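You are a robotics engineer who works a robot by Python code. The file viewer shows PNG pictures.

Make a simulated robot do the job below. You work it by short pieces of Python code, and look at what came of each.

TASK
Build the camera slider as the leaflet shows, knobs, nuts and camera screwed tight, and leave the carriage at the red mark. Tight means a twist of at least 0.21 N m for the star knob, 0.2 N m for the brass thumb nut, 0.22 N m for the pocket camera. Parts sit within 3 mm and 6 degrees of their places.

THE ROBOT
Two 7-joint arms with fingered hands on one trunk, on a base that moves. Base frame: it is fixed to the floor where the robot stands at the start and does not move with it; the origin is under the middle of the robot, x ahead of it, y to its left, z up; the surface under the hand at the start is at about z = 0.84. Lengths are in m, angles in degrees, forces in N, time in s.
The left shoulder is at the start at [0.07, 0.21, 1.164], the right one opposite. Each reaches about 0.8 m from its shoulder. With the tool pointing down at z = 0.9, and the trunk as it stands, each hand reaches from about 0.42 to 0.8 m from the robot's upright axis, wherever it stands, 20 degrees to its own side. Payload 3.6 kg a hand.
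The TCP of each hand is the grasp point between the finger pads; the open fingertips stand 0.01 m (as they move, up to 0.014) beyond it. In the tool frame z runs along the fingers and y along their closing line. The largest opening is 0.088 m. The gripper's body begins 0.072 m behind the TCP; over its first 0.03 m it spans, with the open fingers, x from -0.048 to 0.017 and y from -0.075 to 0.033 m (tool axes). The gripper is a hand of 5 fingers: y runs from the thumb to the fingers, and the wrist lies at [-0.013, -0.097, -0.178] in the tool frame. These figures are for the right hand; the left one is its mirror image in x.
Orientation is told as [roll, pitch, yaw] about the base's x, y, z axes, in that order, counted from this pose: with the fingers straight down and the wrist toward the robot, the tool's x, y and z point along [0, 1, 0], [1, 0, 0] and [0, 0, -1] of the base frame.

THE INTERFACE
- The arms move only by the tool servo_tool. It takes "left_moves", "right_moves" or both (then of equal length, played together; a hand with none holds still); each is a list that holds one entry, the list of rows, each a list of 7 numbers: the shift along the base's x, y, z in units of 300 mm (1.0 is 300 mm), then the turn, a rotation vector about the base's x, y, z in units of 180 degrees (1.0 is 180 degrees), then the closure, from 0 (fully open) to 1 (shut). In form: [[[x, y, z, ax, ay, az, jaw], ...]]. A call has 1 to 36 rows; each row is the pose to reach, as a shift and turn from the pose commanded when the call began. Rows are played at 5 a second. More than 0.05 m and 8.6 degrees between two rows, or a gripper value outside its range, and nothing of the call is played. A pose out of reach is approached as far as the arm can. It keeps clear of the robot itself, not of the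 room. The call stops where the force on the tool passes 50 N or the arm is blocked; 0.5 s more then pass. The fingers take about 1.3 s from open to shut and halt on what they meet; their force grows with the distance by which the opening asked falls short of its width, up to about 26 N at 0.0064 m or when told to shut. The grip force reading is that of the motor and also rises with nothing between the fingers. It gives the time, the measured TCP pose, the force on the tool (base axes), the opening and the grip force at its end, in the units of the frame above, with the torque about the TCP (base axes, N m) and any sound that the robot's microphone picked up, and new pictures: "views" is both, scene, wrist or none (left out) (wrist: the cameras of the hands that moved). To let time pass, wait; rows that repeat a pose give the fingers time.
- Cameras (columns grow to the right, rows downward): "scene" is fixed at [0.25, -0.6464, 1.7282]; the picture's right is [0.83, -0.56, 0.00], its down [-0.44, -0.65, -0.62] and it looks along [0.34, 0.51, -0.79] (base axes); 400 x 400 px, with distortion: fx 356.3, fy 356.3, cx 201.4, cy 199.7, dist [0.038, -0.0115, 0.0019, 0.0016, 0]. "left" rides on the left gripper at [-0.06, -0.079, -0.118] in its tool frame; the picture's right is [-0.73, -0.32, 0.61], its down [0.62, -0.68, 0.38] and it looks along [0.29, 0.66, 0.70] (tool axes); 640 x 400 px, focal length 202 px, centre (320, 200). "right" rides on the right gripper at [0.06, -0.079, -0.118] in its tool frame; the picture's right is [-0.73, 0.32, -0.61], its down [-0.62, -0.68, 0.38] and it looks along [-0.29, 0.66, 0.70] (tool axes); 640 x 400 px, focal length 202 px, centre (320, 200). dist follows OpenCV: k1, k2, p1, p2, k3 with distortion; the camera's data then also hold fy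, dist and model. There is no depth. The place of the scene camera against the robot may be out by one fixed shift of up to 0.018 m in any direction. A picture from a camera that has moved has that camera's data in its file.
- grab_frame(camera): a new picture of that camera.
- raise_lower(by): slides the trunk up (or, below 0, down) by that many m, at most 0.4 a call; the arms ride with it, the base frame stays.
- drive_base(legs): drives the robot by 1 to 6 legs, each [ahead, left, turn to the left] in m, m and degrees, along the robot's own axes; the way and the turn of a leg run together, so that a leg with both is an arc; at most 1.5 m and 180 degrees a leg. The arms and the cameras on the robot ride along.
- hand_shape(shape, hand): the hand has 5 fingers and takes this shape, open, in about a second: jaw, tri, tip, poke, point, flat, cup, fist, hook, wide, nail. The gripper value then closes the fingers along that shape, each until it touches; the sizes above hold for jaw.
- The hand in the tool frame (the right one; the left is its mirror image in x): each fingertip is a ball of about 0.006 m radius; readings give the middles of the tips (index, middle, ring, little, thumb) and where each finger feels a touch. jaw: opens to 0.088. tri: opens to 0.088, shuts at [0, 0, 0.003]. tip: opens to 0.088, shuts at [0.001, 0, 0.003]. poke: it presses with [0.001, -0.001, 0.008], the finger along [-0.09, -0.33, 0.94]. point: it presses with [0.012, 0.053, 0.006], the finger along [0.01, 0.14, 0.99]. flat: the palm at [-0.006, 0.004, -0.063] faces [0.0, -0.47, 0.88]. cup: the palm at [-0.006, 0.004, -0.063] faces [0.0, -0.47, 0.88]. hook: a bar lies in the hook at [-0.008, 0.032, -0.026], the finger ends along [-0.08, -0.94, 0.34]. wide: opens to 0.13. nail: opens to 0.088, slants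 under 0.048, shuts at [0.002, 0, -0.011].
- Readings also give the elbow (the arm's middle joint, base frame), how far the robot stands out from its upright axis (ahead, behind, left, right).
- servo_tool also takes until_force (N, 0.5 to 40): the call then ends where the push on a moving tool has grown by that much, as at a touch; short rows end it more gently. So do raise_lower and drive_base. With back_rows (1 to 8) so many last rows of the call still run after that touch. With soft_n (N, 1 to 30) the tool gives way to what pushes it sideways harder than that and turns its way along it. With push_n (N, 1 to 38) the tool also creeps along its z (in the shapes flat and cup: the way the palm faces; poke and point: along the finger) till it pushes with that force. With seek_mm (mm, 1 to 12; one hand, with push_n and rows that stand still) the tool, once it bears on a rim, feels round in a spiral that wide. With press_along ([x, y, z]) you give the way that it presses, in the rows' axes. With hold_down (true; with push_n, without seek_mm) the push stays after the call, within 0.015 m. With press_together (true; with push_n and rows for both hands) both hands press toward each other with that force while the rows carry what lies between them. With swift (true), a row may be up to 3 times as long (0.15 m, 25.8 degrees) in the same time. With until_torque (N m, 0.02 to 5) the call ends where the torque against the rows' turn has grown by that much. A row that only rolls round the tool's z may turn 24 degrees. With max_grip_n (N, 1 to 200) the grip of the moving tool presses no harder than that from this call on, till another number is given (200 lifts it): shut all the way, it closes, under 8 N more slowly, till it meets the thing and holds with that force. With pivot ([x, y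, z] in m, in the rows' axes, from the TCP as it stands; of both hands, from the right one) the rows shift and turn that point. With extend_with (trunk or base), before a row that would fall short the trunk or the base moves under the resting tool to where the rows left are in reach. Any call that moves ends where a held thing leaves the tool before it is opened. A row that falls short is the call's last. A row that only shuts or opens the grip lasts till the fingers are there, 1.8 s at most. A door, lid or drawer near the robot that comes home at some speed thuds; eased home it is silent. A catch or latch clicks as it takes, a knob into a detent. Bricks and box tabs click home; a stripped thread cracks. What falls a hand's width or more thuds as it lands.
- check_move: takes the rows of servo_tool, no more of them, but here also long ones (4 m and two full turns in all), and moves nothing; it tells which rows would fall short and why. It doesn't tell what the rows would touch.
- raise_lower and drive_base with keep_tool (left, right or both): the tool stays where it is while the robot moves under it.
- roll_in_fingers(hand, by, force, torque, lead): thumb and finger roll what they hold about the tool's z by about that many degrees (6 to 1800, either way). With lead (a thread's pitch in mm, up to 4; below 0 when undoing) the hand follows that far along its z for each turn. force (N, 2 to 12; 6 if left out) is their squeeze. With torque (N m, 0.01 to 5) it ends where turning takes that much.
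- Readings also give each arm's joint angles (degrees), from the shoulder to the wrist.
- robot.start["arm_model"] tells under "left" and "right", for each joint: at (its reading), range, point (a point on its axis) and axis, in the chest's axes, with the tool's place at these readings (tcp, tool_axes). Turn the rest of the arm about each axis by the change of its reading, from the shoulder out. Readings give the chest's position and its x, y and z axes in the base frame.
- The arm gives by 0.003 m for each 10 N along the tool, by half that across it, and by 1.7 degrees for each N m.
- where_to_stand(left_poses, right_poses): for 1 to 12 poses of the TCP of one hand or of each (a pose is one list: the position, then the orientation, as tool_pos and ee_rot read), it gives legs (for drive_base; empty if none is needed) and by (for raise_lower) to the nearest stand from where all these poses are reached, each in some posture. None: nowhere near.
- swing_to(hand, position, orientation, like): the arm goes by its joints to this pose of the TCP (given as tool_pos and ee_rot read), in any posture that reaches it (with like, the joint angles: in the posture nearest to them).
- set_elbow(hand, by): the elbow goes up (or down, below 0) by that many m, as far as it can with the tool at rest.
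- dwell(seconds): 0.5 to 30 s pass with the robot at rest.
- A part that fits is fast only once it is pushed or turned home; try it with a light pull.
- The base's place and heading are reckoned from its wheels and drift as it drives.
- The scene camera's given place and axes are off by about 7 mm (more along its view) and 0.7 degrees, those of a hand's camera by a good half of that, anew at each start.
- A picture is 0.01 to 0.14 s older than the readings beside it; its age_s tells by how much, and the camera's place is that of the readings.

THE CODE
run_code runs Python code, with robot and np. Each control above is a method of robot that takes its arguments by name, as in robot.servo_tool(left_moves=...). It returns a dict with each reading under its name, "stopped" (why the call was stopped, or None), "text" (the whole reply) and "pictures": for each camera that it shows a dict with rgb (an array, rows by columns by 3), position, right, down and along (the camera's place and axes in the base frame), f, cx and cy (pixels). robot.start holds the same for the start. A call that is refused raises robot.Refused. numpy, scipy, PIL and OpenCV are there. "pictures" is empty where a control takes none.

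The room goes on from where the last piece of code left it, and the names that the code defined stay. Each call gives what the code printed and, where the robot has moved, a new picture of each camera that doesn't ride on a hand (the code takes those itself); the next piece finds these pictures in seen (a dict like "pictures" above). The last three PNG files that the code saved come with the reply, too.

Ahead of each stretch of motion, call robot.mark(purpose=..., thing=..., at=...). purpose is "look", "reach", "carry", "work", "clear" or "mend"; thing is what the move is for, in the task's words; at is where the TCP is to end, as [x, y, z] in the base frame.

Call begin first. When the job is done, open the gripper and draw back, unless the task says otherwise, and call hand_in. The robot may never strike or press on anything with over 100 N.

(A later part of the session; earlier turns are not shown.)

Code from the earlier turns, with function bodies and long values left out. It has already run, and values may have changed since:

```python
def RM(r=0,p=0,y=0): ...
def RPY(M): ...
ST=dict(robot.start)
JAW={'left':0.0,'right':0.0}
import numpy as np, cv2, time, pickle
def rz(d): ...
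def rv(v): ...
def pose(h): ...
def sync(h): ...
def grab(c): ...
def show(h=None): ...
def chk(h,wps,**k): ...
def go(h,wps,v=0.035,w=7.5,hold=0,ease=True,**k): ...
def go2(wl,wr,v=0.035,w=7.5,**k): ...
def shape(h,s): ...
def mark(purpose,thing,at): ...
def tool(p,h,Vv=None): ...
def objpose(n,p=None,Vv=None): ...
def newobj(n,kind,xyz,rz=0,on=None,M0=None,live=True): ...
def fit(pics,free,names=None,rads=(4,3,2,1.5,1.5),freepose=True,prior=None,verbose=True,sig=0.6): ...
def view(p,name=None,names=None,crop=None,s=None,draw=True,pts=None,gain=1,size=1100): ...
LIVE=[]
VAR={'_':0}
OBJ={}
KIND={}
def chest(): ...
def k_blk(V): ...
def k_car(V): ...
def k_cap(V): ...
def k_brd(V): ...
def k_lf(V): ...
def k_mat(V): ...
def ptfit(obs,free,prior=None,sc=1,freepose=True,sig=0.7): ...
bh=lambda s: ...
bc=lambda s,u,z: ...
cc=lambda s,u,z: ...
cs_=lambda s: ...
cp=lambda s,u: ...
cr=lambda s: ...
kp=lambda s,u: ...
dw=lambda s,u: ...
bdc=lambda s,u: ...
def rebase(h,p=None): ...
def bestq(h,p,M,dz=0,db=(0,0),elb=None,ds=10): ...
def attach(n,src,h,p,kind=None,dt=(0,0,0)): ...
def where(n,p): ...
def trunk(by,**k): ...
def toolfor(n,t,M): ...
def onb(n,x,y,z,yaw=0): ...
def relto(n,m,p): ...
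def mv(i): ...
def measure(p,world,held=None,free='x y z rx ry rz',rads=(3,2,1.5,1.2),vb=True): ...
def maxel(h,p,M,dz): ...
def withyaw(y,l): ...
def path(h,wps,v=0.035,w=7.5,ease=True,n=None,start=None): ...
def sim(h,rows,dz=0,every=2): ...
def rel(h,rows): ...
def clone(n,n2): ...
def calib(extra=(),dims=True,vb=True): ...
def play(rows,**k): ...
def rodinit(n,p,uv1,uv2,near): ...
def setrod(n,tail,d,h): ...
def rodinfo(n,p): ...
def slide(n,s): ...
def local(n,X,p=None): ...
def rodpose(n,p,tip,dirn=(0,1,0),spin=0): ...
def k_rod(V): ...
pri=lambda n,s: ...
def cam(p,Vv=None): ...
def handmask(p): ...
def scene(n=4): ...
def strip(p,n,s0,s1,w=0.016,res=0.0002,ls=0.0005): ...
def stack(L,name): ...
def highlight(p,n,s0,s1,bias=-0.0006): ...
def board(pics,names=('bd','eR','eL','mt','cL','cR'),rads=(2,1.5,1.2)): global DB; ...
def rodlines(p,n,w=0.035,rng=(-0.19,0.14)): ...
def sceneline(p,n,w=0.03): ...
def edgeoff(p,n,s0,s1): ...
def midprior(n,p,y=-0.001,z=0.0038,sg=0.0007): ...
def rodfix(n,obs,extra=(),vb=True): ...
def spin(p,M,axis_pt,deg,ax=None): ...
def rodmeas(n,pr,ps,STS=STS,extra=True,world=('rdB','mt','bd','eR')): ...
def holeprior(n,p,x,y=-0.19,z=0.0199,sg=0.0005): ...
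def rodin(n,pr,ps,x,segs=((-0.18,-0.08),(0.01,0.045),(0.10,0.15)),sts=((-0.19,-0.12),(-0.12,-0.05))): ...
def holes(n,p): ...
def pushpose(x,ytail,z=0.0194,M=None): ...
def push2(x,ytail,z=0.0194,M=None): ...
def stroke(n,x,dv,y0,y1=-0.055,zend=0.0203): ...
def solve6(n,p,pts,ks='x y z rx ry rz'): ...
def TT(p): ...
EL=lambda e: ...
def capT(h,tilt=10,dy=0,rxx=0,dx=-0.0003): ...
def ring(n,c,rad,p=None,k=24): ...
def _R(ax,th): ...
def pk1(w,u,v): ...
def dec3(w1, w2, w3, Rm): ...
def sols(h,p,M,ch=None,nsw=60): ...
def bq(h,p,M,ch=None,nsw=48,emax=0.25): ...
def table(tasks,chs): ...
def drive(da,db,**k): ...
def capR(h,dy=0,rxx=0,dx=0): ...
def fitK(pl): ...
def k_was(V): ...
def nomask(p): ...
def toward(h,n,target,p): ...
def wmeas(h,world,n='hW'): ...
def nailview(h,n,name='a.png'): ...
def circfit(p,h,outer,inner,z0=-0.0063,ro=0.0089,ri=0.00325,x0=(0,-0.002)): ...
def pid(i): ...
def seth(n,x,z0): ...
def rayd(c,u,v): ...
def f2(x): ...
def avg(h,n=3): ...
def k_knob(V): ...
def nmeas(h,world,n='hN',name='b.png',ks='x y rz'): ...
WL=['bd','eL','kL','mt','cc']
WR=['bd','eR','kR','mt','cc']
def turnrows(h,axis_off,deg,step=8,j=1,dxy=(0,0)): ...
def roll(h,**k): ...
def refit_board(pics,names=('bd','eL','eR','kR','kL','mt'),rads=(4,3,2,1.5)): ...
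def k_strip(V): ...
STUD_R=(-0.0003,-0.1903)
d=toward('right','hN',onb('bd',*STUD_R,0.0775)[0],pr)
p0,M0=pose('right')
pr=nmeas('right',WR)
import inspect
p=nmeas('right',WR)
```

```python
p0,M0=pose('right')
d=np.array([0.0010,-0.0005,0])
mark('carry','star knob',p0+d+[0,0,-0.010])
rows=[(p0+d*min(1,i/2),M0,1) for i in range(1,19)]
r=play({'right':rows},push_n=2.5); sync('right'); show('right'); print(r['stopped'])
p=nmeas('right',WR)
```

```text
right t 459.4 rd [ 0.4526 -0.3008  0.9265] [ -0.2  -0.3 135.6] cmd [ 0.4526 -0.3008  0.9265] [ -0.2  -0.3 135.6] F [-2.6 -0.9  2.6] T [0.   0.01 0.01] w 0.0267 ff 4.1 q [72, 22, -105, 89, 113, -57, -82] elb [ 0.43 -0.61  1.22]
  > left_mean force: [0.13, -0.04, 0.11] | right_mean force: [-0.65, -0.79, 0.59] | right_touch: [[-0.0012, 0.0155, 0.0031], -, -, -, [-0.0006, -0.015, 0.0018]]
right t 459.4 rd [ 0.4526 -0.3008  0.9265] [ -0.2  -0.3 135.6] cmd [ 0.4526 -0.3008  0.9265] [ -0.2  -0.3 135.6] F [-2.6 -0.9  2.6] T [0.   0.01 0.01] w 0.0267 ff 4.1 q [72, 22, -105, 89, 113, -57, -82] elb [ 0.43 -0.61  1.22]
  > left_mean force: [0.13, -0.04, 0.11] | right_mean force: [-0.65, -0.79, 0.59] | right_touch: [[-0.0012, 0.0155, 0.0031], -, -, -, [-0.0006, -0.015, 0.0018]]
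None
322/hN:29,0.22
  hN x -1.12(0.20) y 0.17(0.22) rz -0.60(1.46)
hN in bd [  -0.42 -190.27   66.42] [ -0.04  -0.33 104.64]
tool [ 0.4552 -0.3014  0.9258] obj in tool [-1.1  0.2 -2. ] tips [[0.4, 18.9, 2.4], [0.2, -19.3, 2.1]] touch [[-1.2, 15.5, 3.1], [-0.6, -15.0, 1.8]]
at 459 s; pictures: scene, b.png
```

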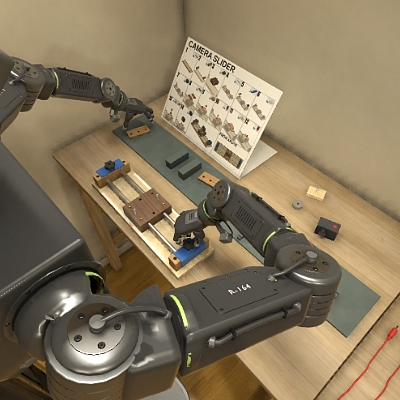

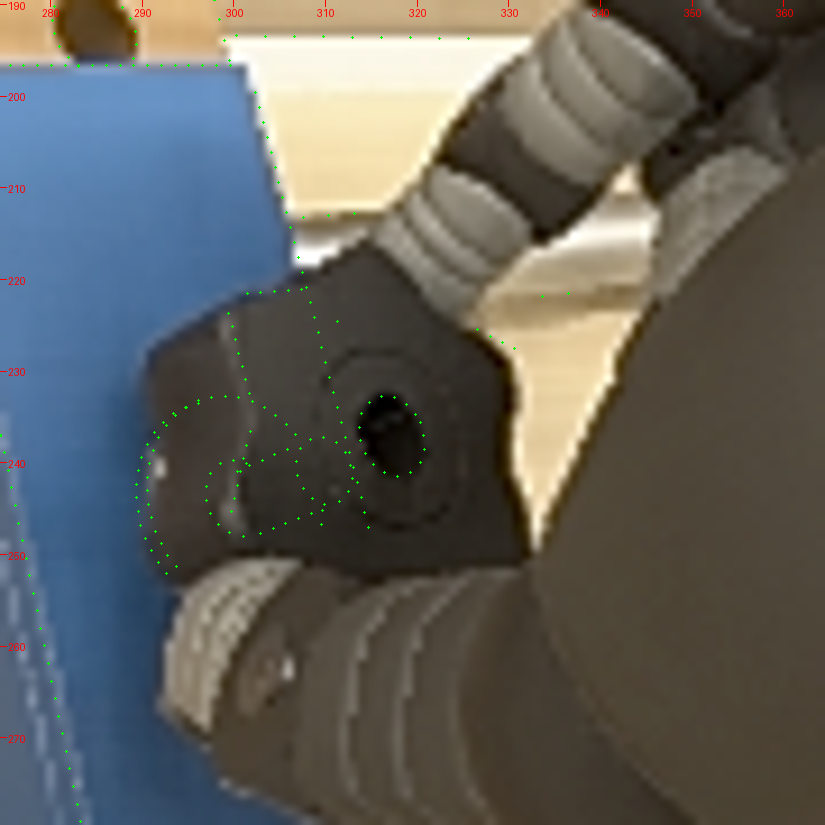

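```python
p0,M0=pose('right')
mark('work','star knob',p0+[0,0,-0.0035])
r=roll('right',by=860,force=5,torque=0.08,lead=1.5)
p=nmeas('right',WR,ks='x y z rz')
```

```text
right t 505.1 rd [ 0.4537 -0.3004  0.9233] [ -0.2  -0.3 135.6] cmd [ 0.4537 -0.3004  0.9233] [ -0.2  -0.3 135.6] F [-0.4  0.3  0.5] T [-0.03 -0.01 -0.03] w 0.0294 ff 0.0 q [72, 22, -105, 89, 112, -57, -82] elb [ 0.42 -0.61  1.22]
  > fingers rolled: 859.0 | strokes: 23
['t: 505.1', 'fingers rolled: 859.0', 'strokes: 23']
325/hN:36,0.21
  hN x 0.32(0.83) y -0.69(1.31) z -4.63(1.86) rz -1.24(1.27)
hN in bd [  -0.37 -191.95   65.01] [ -0.19  -0.39 103.91]
tool [ 0.4556 -0.3015  0.9218] obj in tool [ 0.3 -0.7 -4.6] tips [[8.7, 21.1, 2.4], [-8.4, -21.9, 3.0]] touch []
at 505 s; pictures: scene, b.png
```

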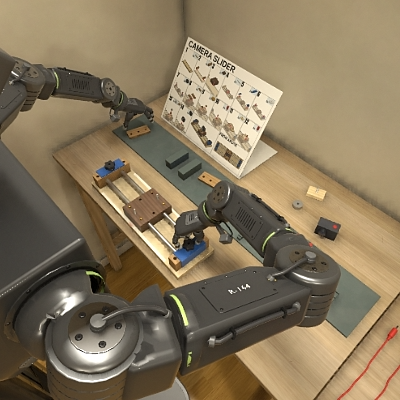

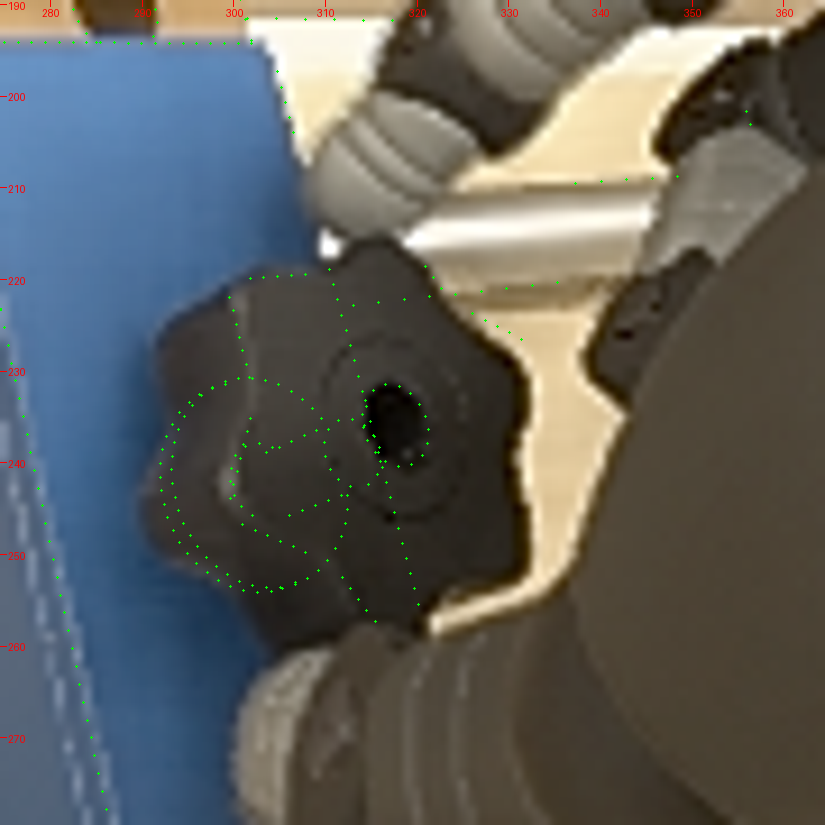

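```python
print(OBJ['hN'] if 'hN' in OBJ else None, {k:v for k,v in VAR.items() if k.startswith(('hN','nL'))})
print(OBJ['nL'])
# knob 2 as world object on the board
import copy
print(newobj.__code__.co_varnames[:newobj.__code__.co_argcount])
tb,Rb=objpose('bd',p)
print(tb,RPY(Rb) if False else '')
```

```text
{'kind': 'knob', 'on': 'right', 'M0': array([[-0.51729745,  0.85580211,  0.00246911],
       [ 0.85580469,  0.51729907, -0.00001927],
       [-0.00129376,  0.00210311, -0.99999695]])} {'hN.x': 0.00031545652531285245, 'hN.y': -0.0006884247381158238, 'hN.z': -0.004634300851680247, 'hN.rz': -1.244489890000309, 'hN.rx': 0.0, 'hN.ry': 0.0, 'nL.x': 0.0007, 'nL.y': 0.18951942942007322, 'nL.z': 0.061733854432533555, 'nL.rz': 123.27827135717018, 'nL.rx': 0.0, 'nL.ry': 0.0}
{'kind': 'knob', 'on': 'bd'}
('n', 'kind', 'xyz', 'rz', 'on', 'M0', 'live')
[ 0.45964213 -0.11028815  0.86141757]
at 505 s; pictures: none, as the robot has not moved
```

```python
LIVE.remove('hN')
newobj('nR','knob',(-0.0003,-0.1903,0.063),104,on='bd')
fit([p],['nR.z','nR.x'],names=['nR'],rads=(2,1.5,1.2),freepose=False)
def rd(h): 
    return ST[h] if h in ST else None
print(ST.keys() if hasattr(ST,'keys') else ST)
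# offset between vision pose and reading
tv,Mv=tool(p,'right'); p0,M0=pose('right'); print(tv,p0, tv-p0)
kn=objpose('nR',p)[0]; print(kn)
```

```text
nothing matched
dict_keys(['stopped', 'text', 't', 'left_tool_pos', 'left_ee_rot', 'left_ft_force', 'left_ft_torque', 'left_grip_width', 'left_finger_force', 'left_shape', 'left_fingertips', 'left_joint angles', 'left_elbow', 'right_tool_pos', 'right_ee_rot', 'right_ft_force', 'right_ft_torque', 'right_grip_width', 'right_finger_force', 'right_shape', 'right_fingertips', 'right_joint angles', 'right_elbow', 'trunk travel left (down, up)', 'robot x, y, heading', 'stands out', 'chest position', 'chest axes', 'pictures', 'arm_model', "left joints allow a turn about the tool's z of", 'taken', "right joints allow a turn about the tool's z of", 'left_touch', 'left_mean force', 'right_mean force', 'right_touch', 'stopped in row 16 (right hand)', 'stopped in row 8 (right hand)', 'stopped in row 16 (left hand)', 'stopped in row 5 (right hand)', 'stopped in row 6 (right hand)', 'stopped in row 12 (right hand)', 'stopped in row 4 (left hand)', 'stopped in row 3 (left hand)', 'stopped in row 4 (right hand)', 'stopped in row 5 (left hand)', 'fingers rolled', 'strokes', 'stopped in row 19 (left hand)', 'stopped in row 8 (left hand)'])
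[ 0.45561563 -0.30147168  0.92179593] [ 0.45368178 -0.30043864  0.9233    ] [ 0.00193386 -0.00103304 -0.00150407]
[ 0.4559774  -0.3005531   0.92441757]
at 505 s; pictures: none, as the robot has not moved
```

```python
print(OBJ['nR'],{k:v for k,v in VAR.items() if k.startswith('nR')}, 'nR' in LIVE)
print(KIND['knob'])
view(p,'a.png',names=['nR','nL'],crop=(270,200,360,280))
```

```text
{'kind': 'knob', 'on': 'bd'} {'nR.x': -0.0003, 'nR.y': -0.1903, 'nR.z': 0.063, 'nR.rz': 104.0, 'nR.rx': 0.0, 'nR.ry': 0.0} True
<function k_knob at 0x7f3a07fb9a80>
at 505 s; pictures: a.png
```

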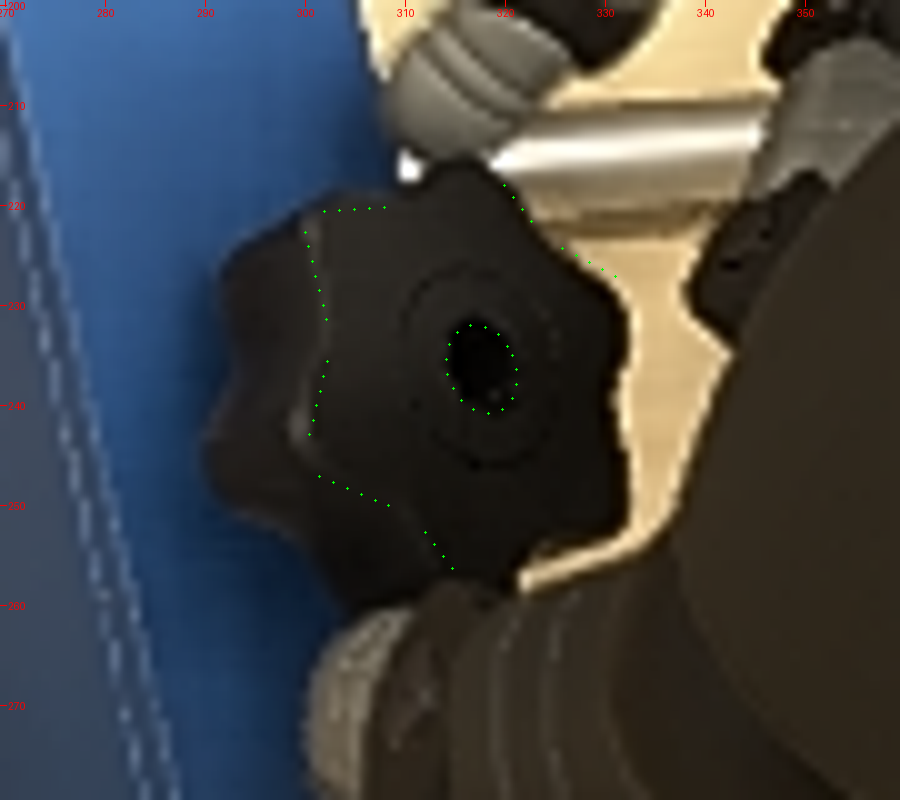

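```python
KC=kn-(tv-p0)
M170=RM(0,0,168)
mark('reach','star knob',KC+[0,0,-0.0035])
jn=JAW['right']
r=go('right',[(p0+[0,0,0.014],M0,jn),(KC+[0,0,0.018],M170,jn)])
shape('right','tri')
r=go('right',[(KC+[0,0,0.010],M170,0.45),(KC+[0,0,-0.0035],M170,0.5)])
p=avg('right'); measure(p,WR,vb=False)
tv,Mv=tool(p,'right'); kn=objpose('nR',p)[0]; print('knob in tool',np.round(Mv.T@(kn-tv)*1000,1))
view(p,'a.png',names=['nR','kR','bd'],crop=(240,160,400,310))
```

```text
right t 507.4 rd [ 0.4537 -0.3012  0.9435] [  0.2   0.3 167.8] cmd [ 0.454  -0.2995  0.9439] [  0.   0. 168.] F [-0.5  0.4  0. ] T [-0.01 -0.02 -0.01] w 0.0307 ff 0.1 q [79, 11, -110, 80, 120, -74, -108] elb [ 0.44 -0.55  1.24]
right t 509.7 rd [ 0.4534 -0.2979  0.9224] [  0.2   0.1 167.7] cmd [ 0.454  -0.2995  0.9224] [  0.   0. 168.] F [ 0.2  0.7 -0.2] T [ 0.02  0.01 -0.03] w 0.0448 ff 0.1 q [76, 10, -111, 77, 119, -73, -110] elb [ 0.43 -0.55  1.23]
knob in tool [ 2.5 -1.3 -4.9]
at 510 s; pictures: scene, a.png
```

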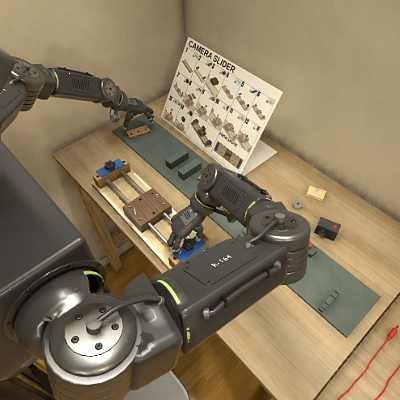

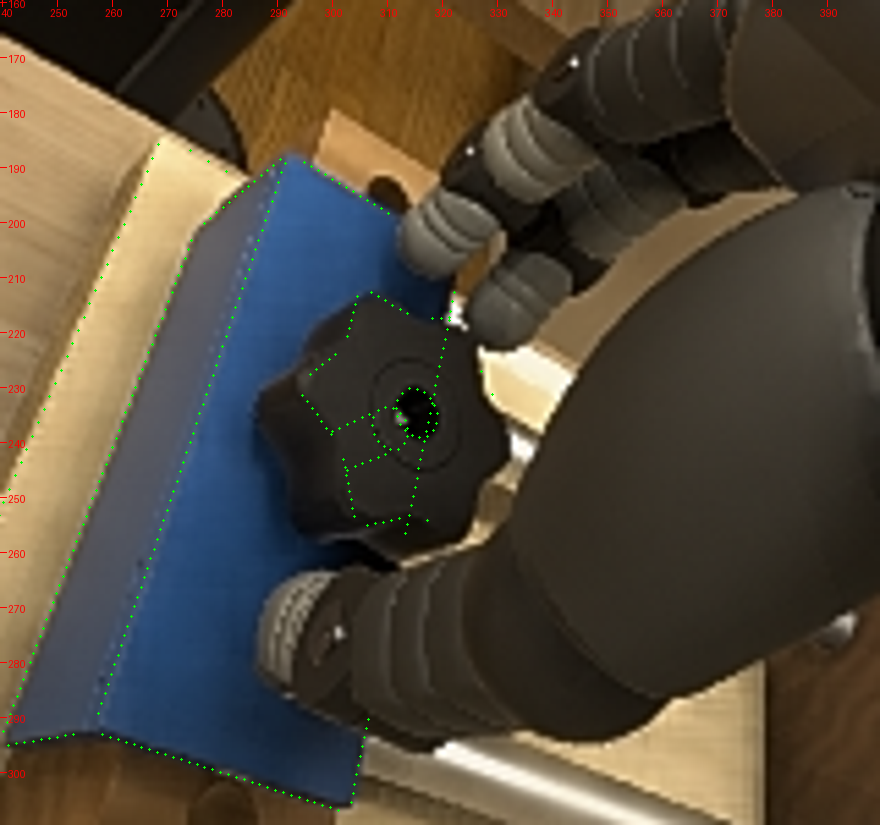

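```python
p0,M0=pose('right')
d=Mv@np.array([0.0023,-0.0015,-0.0010])
mark('work','star knob',p0+d)
r=play({'right':[(p0+d,M0,0.52),(p0+d,M0,0.55),(p0+d,M0,0.6),(p0+d,M0,1),(p0+d,M0,1)]},max_grip_n=22); show('right')
p=avg('right'); measure(p,WR,vb=False)
tv,Mv=tool(p,'right'); kn=objpose('nR',p)[0]; print('knob in tool',np.round(Mv.T@(kn-tv)*1000,1), ST['right_fingertips'])
view(p,'a.png',names=['nR','kR','bd'],crop=(240,160,400,310))
```

```text
right t 511.6 rd [ 0.4549 -0.3024  0.9209] [  0.1   0.2 167.7] cmd [ 0.455  -0.3021  0.9234] [  0.   0. 168.] F [0.2 1.2 0.8] T [-0.   -0.02  0.02] w 0.0233 ff 16.0 q [77, 10, -112, 77, 120, -73, -110] elb [ 0.44 -0.55  1.23]
  > left_mean force: [0.0, 0.11, -0.04] | right_mean force: [-0.57, -0.16, 0.28] | right_touch: [[0.005, 0.014, 0.0031], [-0.006, 0.0154, 0.0026], -, -, [0.0002, -0.0153, 0.0015]]
right t 511.6 rd [ 0.4549 -0.3024  0.9209] [  0.1   0.2 167.7] cmd [ 0.455  -0.3021  0.9234] [  0.   0. 168.] F [0.2 1.2 0.8] T [-0.   -0.02  0.02] w 0.0233 ff 16.0 q [77, 10, -112, 77, 120, -73, -110] elb [ 0.44 -0.55  1.23]
  > left_mean force: [0.0, 0.11, -0.04] | right_mean force: [-0.57, -0.16, 0.28] | right_touch: [[0.005, 0.014, 0.0031], [-0.006, 0.0154, 0.0026], -, -, [0.0002, -0.0153, 0.0015]]
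knob in tool [-1.5  0.4 -4.1] [[0.007, 0.0159, 0.0027], [-0.0072, 0.0181, 0.0031], [-0.0208, -0.0056, -0.0501], [-0.0301, -0.0065, -0.0546], [0.0003, -0.0191, 0.0026]]
at 512 s; pictures: scene, a.png
```

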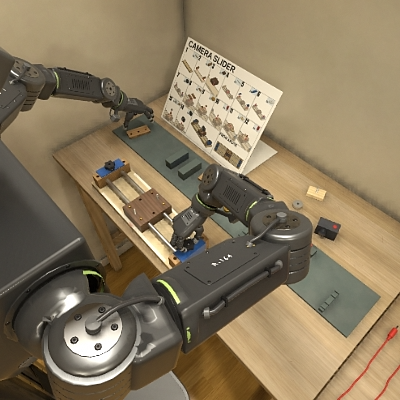

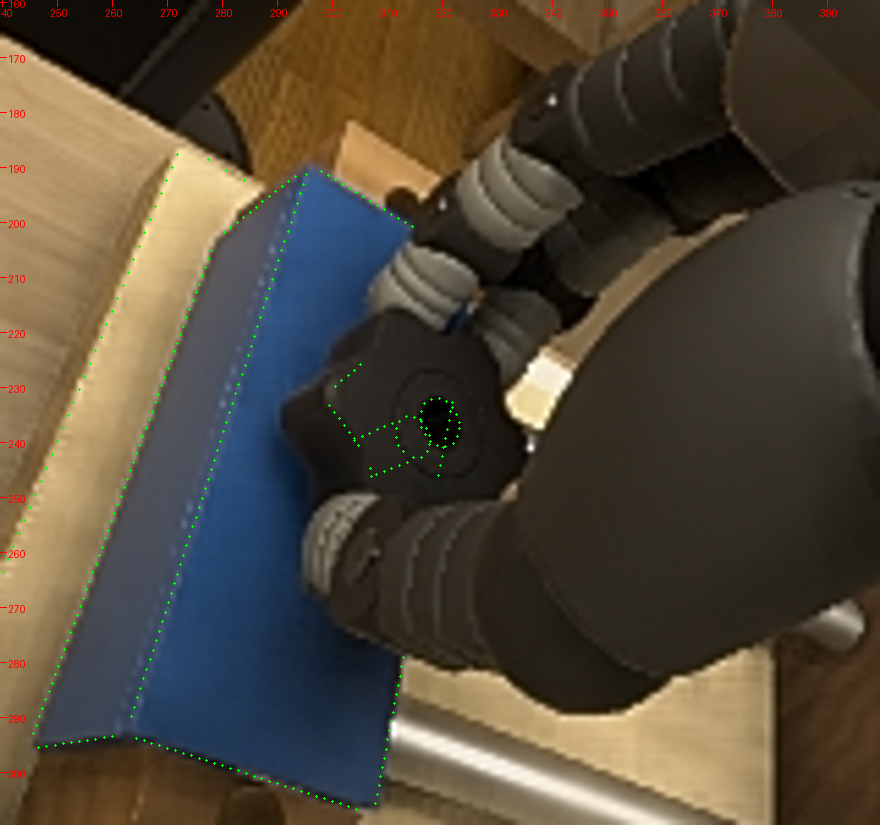

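```python
rows=turnrows('right',np.array([-0.0008,0.0,0]),124,step=4)
r=play({'right':rows},until_torque=0.25); show('right'); print(r['stopped'])
p=avg('right'); measure(p,WR,vb=False)
tv,Mv=tool(p,'right'); kn=objpose('nR',p)[0]; print('knob in tool',np.round(Mv.T@(kn-tv)*1000,1), ST['right_fingertips'])
view(p,'a.png',names=['nR','kR','bd'],crop=(240,160,400,310))
```

```text
right t 518.3 rd [ 0.4554 -0.302   0.921 ] [ 0.3 -0.1 43.9] cmd [ 0.4546 -0.3007  0.9234] [ 0.  0. 44.] F [ 0.2  0.9 -0.7] T [0.02 0.01 0.02] w 0.0215 ff 15.3 q [59, 33, -100, 119, 22, -57, 60] elb [ 0.38 -0.67  1.17]
  > right_touch: [[0.0055, 0.013, 0.0033], [-0.0052, 0.0149, 0.0024], -, -, [0.0009, -0.0143, 0.0013]]
right t 518.3 rd [ 0.4554 -0.302   0.921 ] [ 0.3 -0.1 43.9] cmd [ 0.4546 -0.3007  0.9234] [ 0.  0. 44.] F [ 0.2  0.9 -0.7] T [0.02 0.01 0.02] w 0.0215 ff 15.3 q [59, 33, -100, 119, 22, -57, 60] elb [ 0.38 -0.67  1.17]
  > right_touch: [[0.0055, 0.013, 0.0033], [-0.0052, 0.0149, 0.0024], -, -, [0.0009, -0.0143, 0.0013]]
None
knob in tool [-1.2  0.4 -4. ] [[0.0083, 0.0159, 0.0031], [-0.0072, 0.0181, 0.0031], [-0.0214, -0.0041, -0.0549], [-0.0311, -0.0033, -0.0593], [0.0003, -0.0191, 0.0026]]
at 518 s; pictures: scene, a.png
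```

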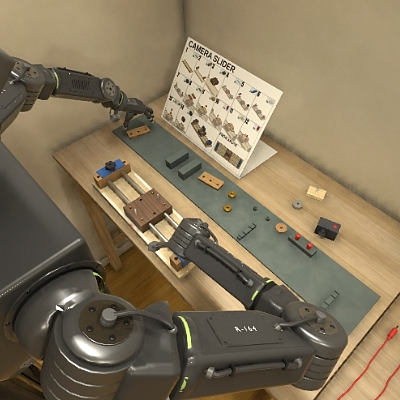

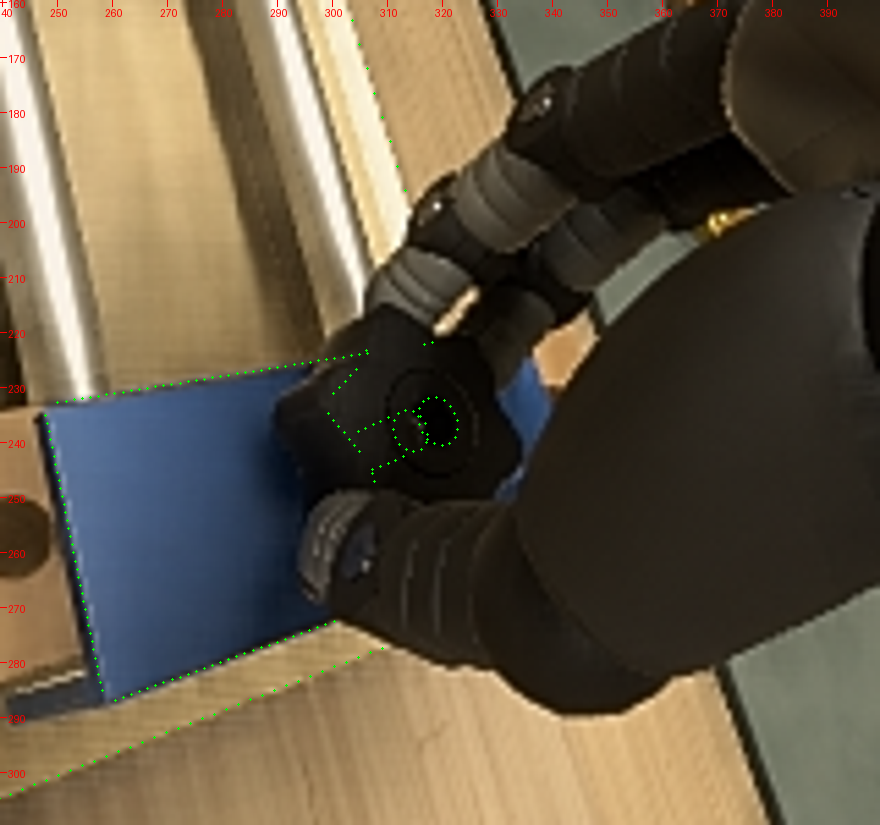

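```python
def rewind(h,axis_off,deg,jo,step=16):
    p0,M0=pose(h); c0=p0+M0@axis_off; n=int(np.ceil(abs(deg)/step)); rows=[(p0,M0,jo),(p0,M0,jo)]
    for i in range(1,n+1):
        Mi=rz(deg*i/n)@M0; rows.append((c0-Mi@axis_off,Mi,jo))
    return rows
rows=rewind('right',np.array([-0.0008,0,0]),122,0.5,step=12)
r=play({'right':rows}); show('right')
p=avg('right'); measure(p,WR,vb=False)
tv,Mv=tool(p,'right'); kn=objpose('nR',p)[0]; print('knob in tool',np.round(Mv.T@(kn-tv)*1000,1))
```

```text
right t 522.6 rd [ 0.4536 -0.305   0.9234] [  0.2   0.  165.8] cmd [ 0.455  -0.3021  0.9234] [  0.   0. 166.] F [-0.1  0.   0.3] T [0.   0.01 0.03] w 0.0443 ff 0.0 q [77, 12, -111, 78, 120, -72, -109] elb [ 0.44 -0.56  1.23]
right t 522.6 rd [ 0.4536 -0.305   0.9234] [  0.2   0.  165.8] cmd [ 0.455  -0.3021  0.9234] [  0.   0. 166.] F [-0.1  0.   0.3] T [0.   0.01 0.03] w 0.0443 ff 0.0 q [77, 12, -111, 78, 120, -72, -109] elb [ 0.44 -0.56  1.23]
knob in tool [-1.3 -0.9 -2.6]
at 523 s; pictures: scene
```

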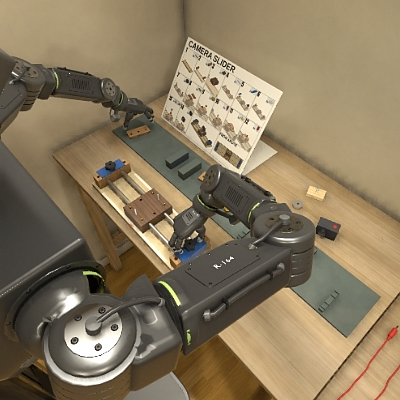

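```python
p0,M0=pose('right')
d=Mv@np.array([-0.0005,-0.0008,0.0015])
r=play({'right':[(p0+d,M0,0.58),(p0+d,M0,1),(p0+d,M0,1)]},max_grip_n=22); show('right')
rows=turnrows('right',np.array([-0.0008,0.0,0]),124,step=4)
r=play({'right':rows},until_torque=0.25); show('right'); print(r['stopped'])
p=avg('right'); measure(p,WR,vb=False)
tv,Mv=tool(p,'right'); kn=objpose('nR',p)[0]; print('knob in tool',np.round(Mv.T@(kn-tv)*1000,1), ST['right_fingertips'])
view(p,'a.png',names=['nR','kR','bd'],crop=(240,160,400,310))
```

```text
right t 524.4 rd [ 0.4553 -0.3033  0.9211] [  0.2   0.  165.8] cmd [ 0.4559 -0.3018  0.9219] [  0.   0. 166.] F [-0.2  0.  -0.3] T [ 0.    0.   -0.03] w 0.0214 ff 21.9 q [77, 11, -111, 78, 120, -72, -109] elb [ 0.44 -0.55  1.23]
  > left_mean force: [0.17, 0.09, 0.15] | right_mean force: [-0.38, -0.19, 0.34] | right_touch: [[0.0062, 0.0144, 0.0027], [-0.0057, 0.0141, 0.0042], -, -, [0.0, -0.0154, 0.0021]]
right t 524.4 rd [ 0.4553 -0.3033  0.9211] [  0.2   0.  165.8] cmd [ 0.4559 -0.3018  0.9219] [  0.   0. 166.] F [-0.2  0.  -0.3] T [ 0.    0.   -0.03] w 0.0214 ff 21.9 q [77, 11, -111, 78, 120, -72, -109] elb [ 0.44 -0.55  1.23]
  > left_mean force: [0.17, 0.09, 0.15] | right_mean force: [-0.38, -0.19, 0.34] | right_touch: [[0.0062, 0.0144, 0.0027], [-0.0057, 0.0141, 0.0042], -, -, [0.0, -0.0154, 0.0021]]
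right t 531.2 rd [ 0.455  -0.3026  0.921 ] [ 0.1  0.4 41.8] cmd [ 0.4555 -0.3004  0.9219] [ 0.  0. 42.] F [ 0.3 -1.5 -0.2] T [-0.02  0.    0.06] w 0.0198 ff 22.0 q [58, 32, -100, 118, 21, -59, 61] elb [ 0.37 -0.66  1.16]
  > right_touch: [[0.0056, 0.0131, 0.0034], [-0.0066, 0.0129, 0.0045], -, -, [0.0, -0.015, 0.0016]]
right t 531.2 rd [ 0.455  -0.3026  0.921 ] [ 0.1  0.4 41.8] cmd [ 0.4555 -0.3004  0.9219] [ 0.  0. 42.] F [ 0.3 -1.5 -0.2] T [-0.02  0.    0.06] w 0.0198 ff 22.0 q [58, 32, -100, 118, 21, -59, 61] elb [ 0.37 -0.66  1.16]
  > right_touch: [[0.0056, 0.0131, 0.0034], [-0.0066, 0.0129, 0.0045], -, -, [0.0, -0.015, 0.0016]]
None
knob in tool [-0.4  0.  -4.2] [[0.0083, 0.0152, 0.0027], [-0.0075, 0.0164, 0.0028], [-0.0207, -0.0042, -0.0548], [-0.0305, -0.005, -0.0592], [-0.0007, -0.0186, 0.0018]]
at 531 s; pictures: scene, a.png
```

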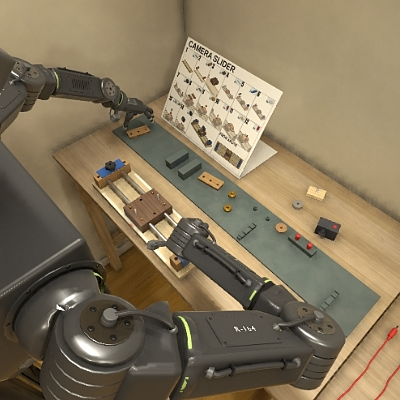

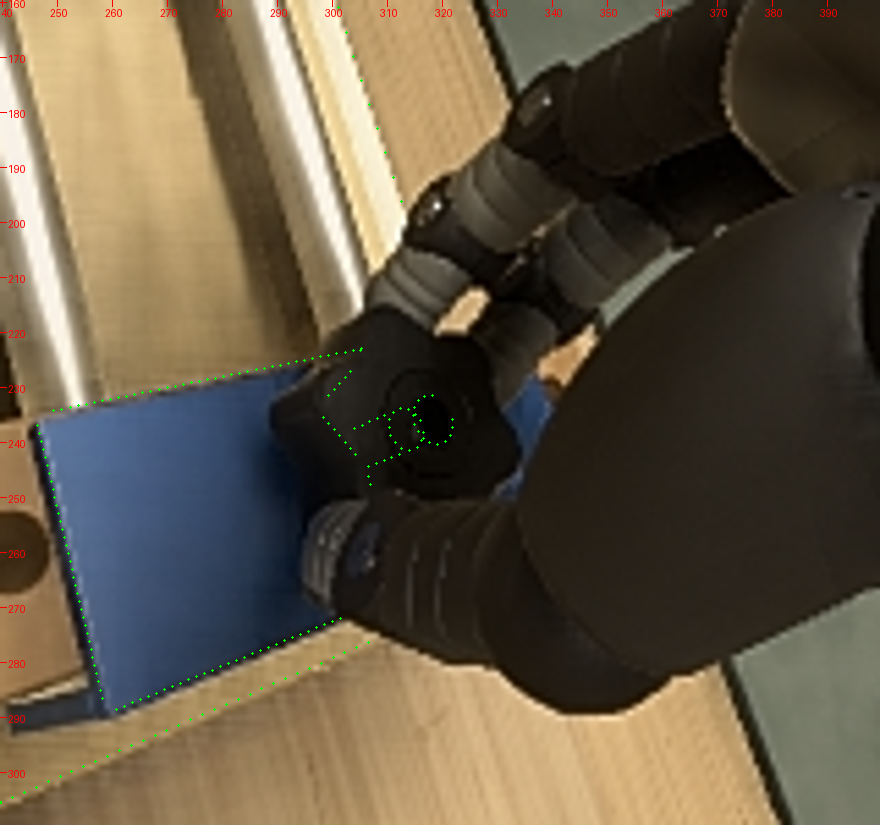

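```python
rows=rewind('right',np.array([-0.0005,0,0]),120,0.5,step=12)
r=play({'right':rows}); 
p=avg('right'); measure(p,WR,vb=False)
tv,Mv=tool(p,'right'); kn=objpose('nR',p)[0]; e=Mv.T@(kn-tv); print('knob in tool',np.round(e*1000,1))
p0,M0=pose('right')
d=Mv@((e-np.array([-0.0005,0,-0.0042]))*0.7)
r=play({'right':[(p0+d,M0,0.58),(p0+d,M0,1),(p0+d,M0,1)]},max_grip_n=22); show('right')
rows=turnrows('right',np.array([-0.0005,0.0,0]),108,step=3)
r=play({'right':rows},until_torque=0.25); show('right'); print(r['stopped'])
p=avg('right'); measure(p,WR,vb=False)
view(p,'a.png',names=['nR','kR','bd'],crop=(240,160,400,310))
```

```text
right t 535.3 rd [ 0.4556 -0.3021  0.9206] [ -0.1   0.1 161.9] cmd [ 0.4557 -0.3013  0.9219] [  0.   0. 162.] F [ 0.3 -0.1 -0.3] T [ 0.02 -0.   -0.01] w 0.0441 ff 0.1 q [77, 12, -111, 79, 120, -70, -106] elb [ 0.44 -0.56  1.23]
knob in tool [ 0.4  0.1 -4.7]
right t 537.5 rd [ 0.4541 -0.3017  0.9198] [  0.    0.1 161.9] cmd [ 0.4555 -0.3019  0.9223] [  0.   0. 162.] F [-1.7  0.4 -0.8] T [ 0.    0.03 -0.01] w 0.0209 ff 22.1 q [76, 12, -111, 79, 120, -70, -107] elb [ 0.44 -0.56  1.23]
  > left_mean force: [-0.38, 0.07, 0.25] | right_mean force: [-1.19, -0.13, 0.18] | right_touch: [[0.0062, 0.0145, 0.0024], [-0.0068, 0.013, 0.0038], -, -, [-0.0006, -0.0147, 0.0023]]
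right t 537.5 rd [ 0.4541 -0.3017  0.9198] [  0.    0.1 161.9] cmd [ 0.4555 -0.3019  0.9223] [  0.   0. 162.] F [-1.7  0.4 -0.8] T [ 0.    0.03 -0.01] w 0.0209 ff 22.1 q [76, 12, -111, 79, 120, -70, -107] elb [ 0.44 -0.56  1.23]
  > left_mean force: [-0.38, 0.07, 0.25] | right_mean force: [-1.19, -0.13, 0.18] | right_touch: [[0.0062, 0.0145, 0.0024], [-0.0068, 0.013, 0.0038], -, -, [-0.0006, -0.0147, 0.0023]]
right t 547.2 rd [ 0.4549 -0.3013  0.9206] [ 0.3  0.3 53.9] cmd [ 0.4552 -0.3011  0.9223] [ 0.  0. 54.] F [-0.7 -1.8 -0.2] T [ 0.03 -0.    0.28] w 0.0185 ff 22.2 q [63, 33, -104, 116, 28, -49, 50] elb [ 0.38 -0.67  1.18]
  > right_touch: [[0.0067, 0.0124, 0.0026], [-0.005, 0.0118, 0.005], -, -, [0.0003, -0.015, 0.0029]]
right t 547.2 rd [ 0.4549 -0.3013  0.9206] [ 0.3  0.3 53.9] cmd [ 0.4552 -0.3011  0.9223] [ 0.  0. 54.] F [-0.7 -1.8 -0.2] T [ 0.03 -0.    0.28] w 0.0185 ff 22.2 q [63, 33, -104, 116, 28, -49, 50] elb [ 0.38 -0.67  1.18]
  > right_touch: [[0.0067, 0.0124, 0.0026], [-0.005, 0.0118, 0.005], -, -, [0.0003, -0.015, 0.0029]]
None
at 547 s; pictures: scene, a.png
```

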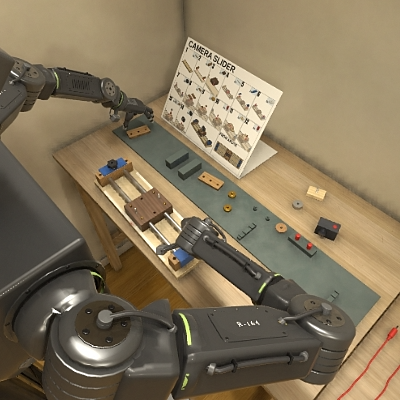

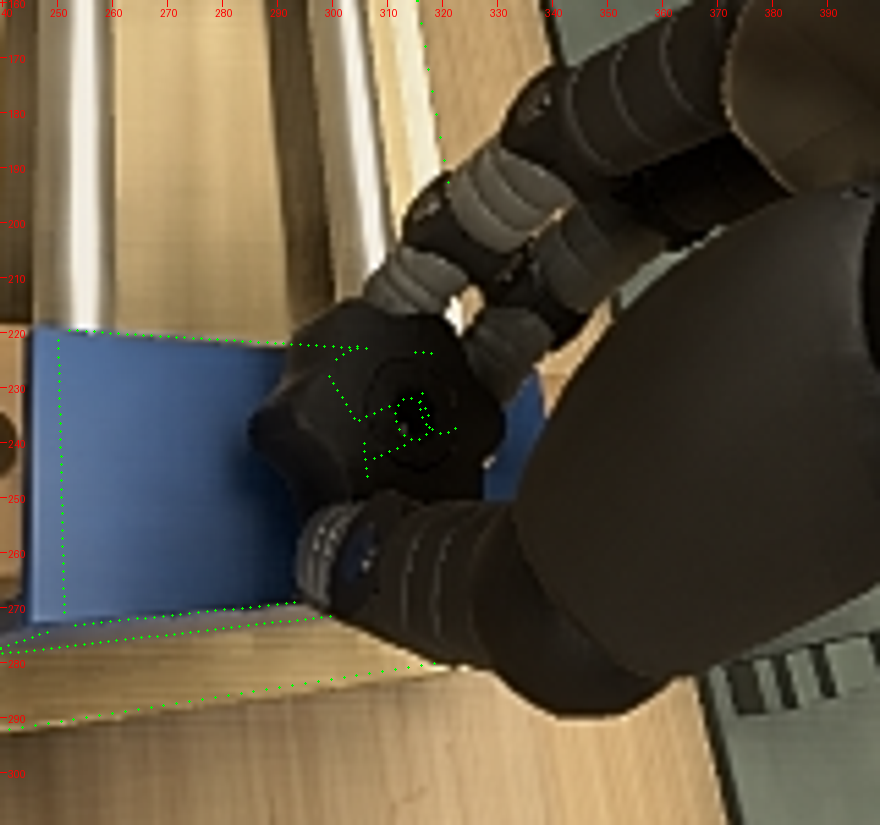

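```python
ps=scene()
p=avg('right')
print({k:round(v,4) for k,v in VAR.items() if k.startswith('bd.')})
view(ps,'a.png',names=['bd','eL','eR','kL','kR','cc','mt'],crop=(70,130,250,300))
view(p,'b.png',names=['bd','eL','eR','kL','kR','cc','mt'])
```

```text
{'bd.x': 0.4596, 'bd.y': -0.1103, 'bd.z': 0.8614, 'bd.rz': -1.0131, 'bd.rx': 0.0, 'bd.ry': 0.0}
at 547 s; pictures: a.png, b.png
```

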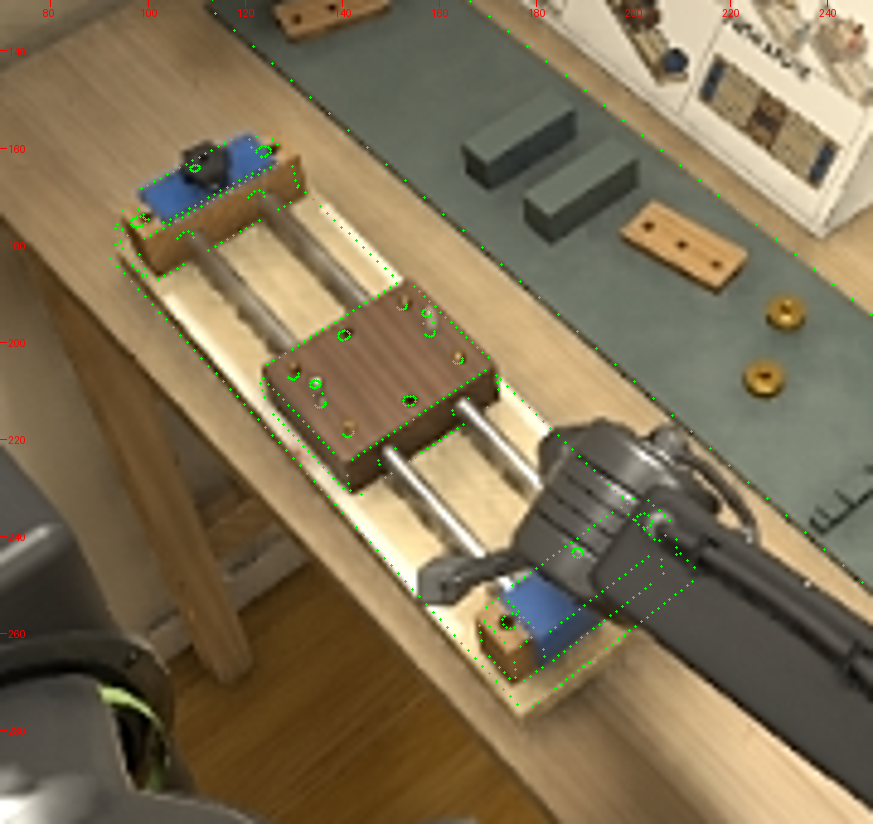

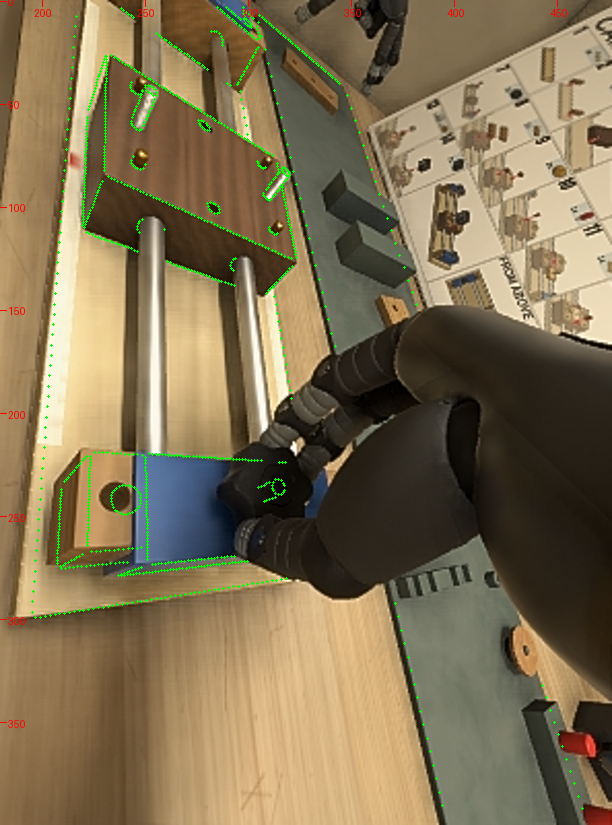

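```python
p0,M0=pose('right')
PARK=np.array([0.53,-0.43,1.00])
wps=[(p0,M0,0.5),(p0+[0,0,0.03],M0,0.45),(PARK,RM(0,0,40),0.45)]
print(chk('right',wps))
mark('clear','star knob',PARK)
r=play({'right':[(p0,M0,0.5),(p0,M0,0.45),(p0,M0,0.45)]})
r=go('right',wps[1:])
ps=scene(); pr=avg('right'); pl=avg('left')
print(ST['stands out'],chest())
view(ps,'a.png',draw=False,crop=(70,100,400,340))
view(pr,'b.png',draw=False)
view(pl,'c.png',names=['g1','mt','bd','eL','kL'])
```

```text
every row is in reach
right fingertips at the last pose, as now bent (base frame): [[0.591, -0.333, 0.996], [0.602, -0.344, 0.996], [0.599, -0.367, 1.054], [0.606, -0.373, 1.058], [0.573, -0.364, 0.997]]
right t 549.2 rd [ 0.4551 -0.3011  0.921 ] [ 0.3  0.3 53.5] cmd [ 0.4552 -0.3011  0.9223] [ 0.  0. 54.] F [ 0.3  0.5 -0.5] T [ 0.01 -0.02 -0.02] w 0.0479 ff 0.0 q [63, 33, -104, 116, 28, -49, 50] elb [ 0.38 -0.67  1.18]
  > left_mean force: [0.15, -0.05, -0.03] | right_mean force: [-0.16, -0.16, -0.34]
right t 551.2 rd [ 0.5294 -0.4325  1.0019] [ 0.2  0.4 40. ] cmd [ 0.53 -0.43  1.  ] [ 0.  0. 40.] F [ 0.4 -0.1  0.5] T [ 0.01 -0.   -0.04] w 0.0479 ff 0.1 q [76, 55, -100, 121, 48, -46, 42] elb [ 0.33 -0.76  1.26]
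[0.651, 0.267, 0.574, 0.511] (array([ 0.07628979, -0.31248595,  1.312     ]), array([[ 0.99994613, -0.00742939,  0.00283051],
       [ 0.00742939,  0.99994613,  0.00069872],
       [-0.0028    , -0.0007    ,  1.        ]]))
at 551 s; pictures: scene, a.png, b.png, c.png
```

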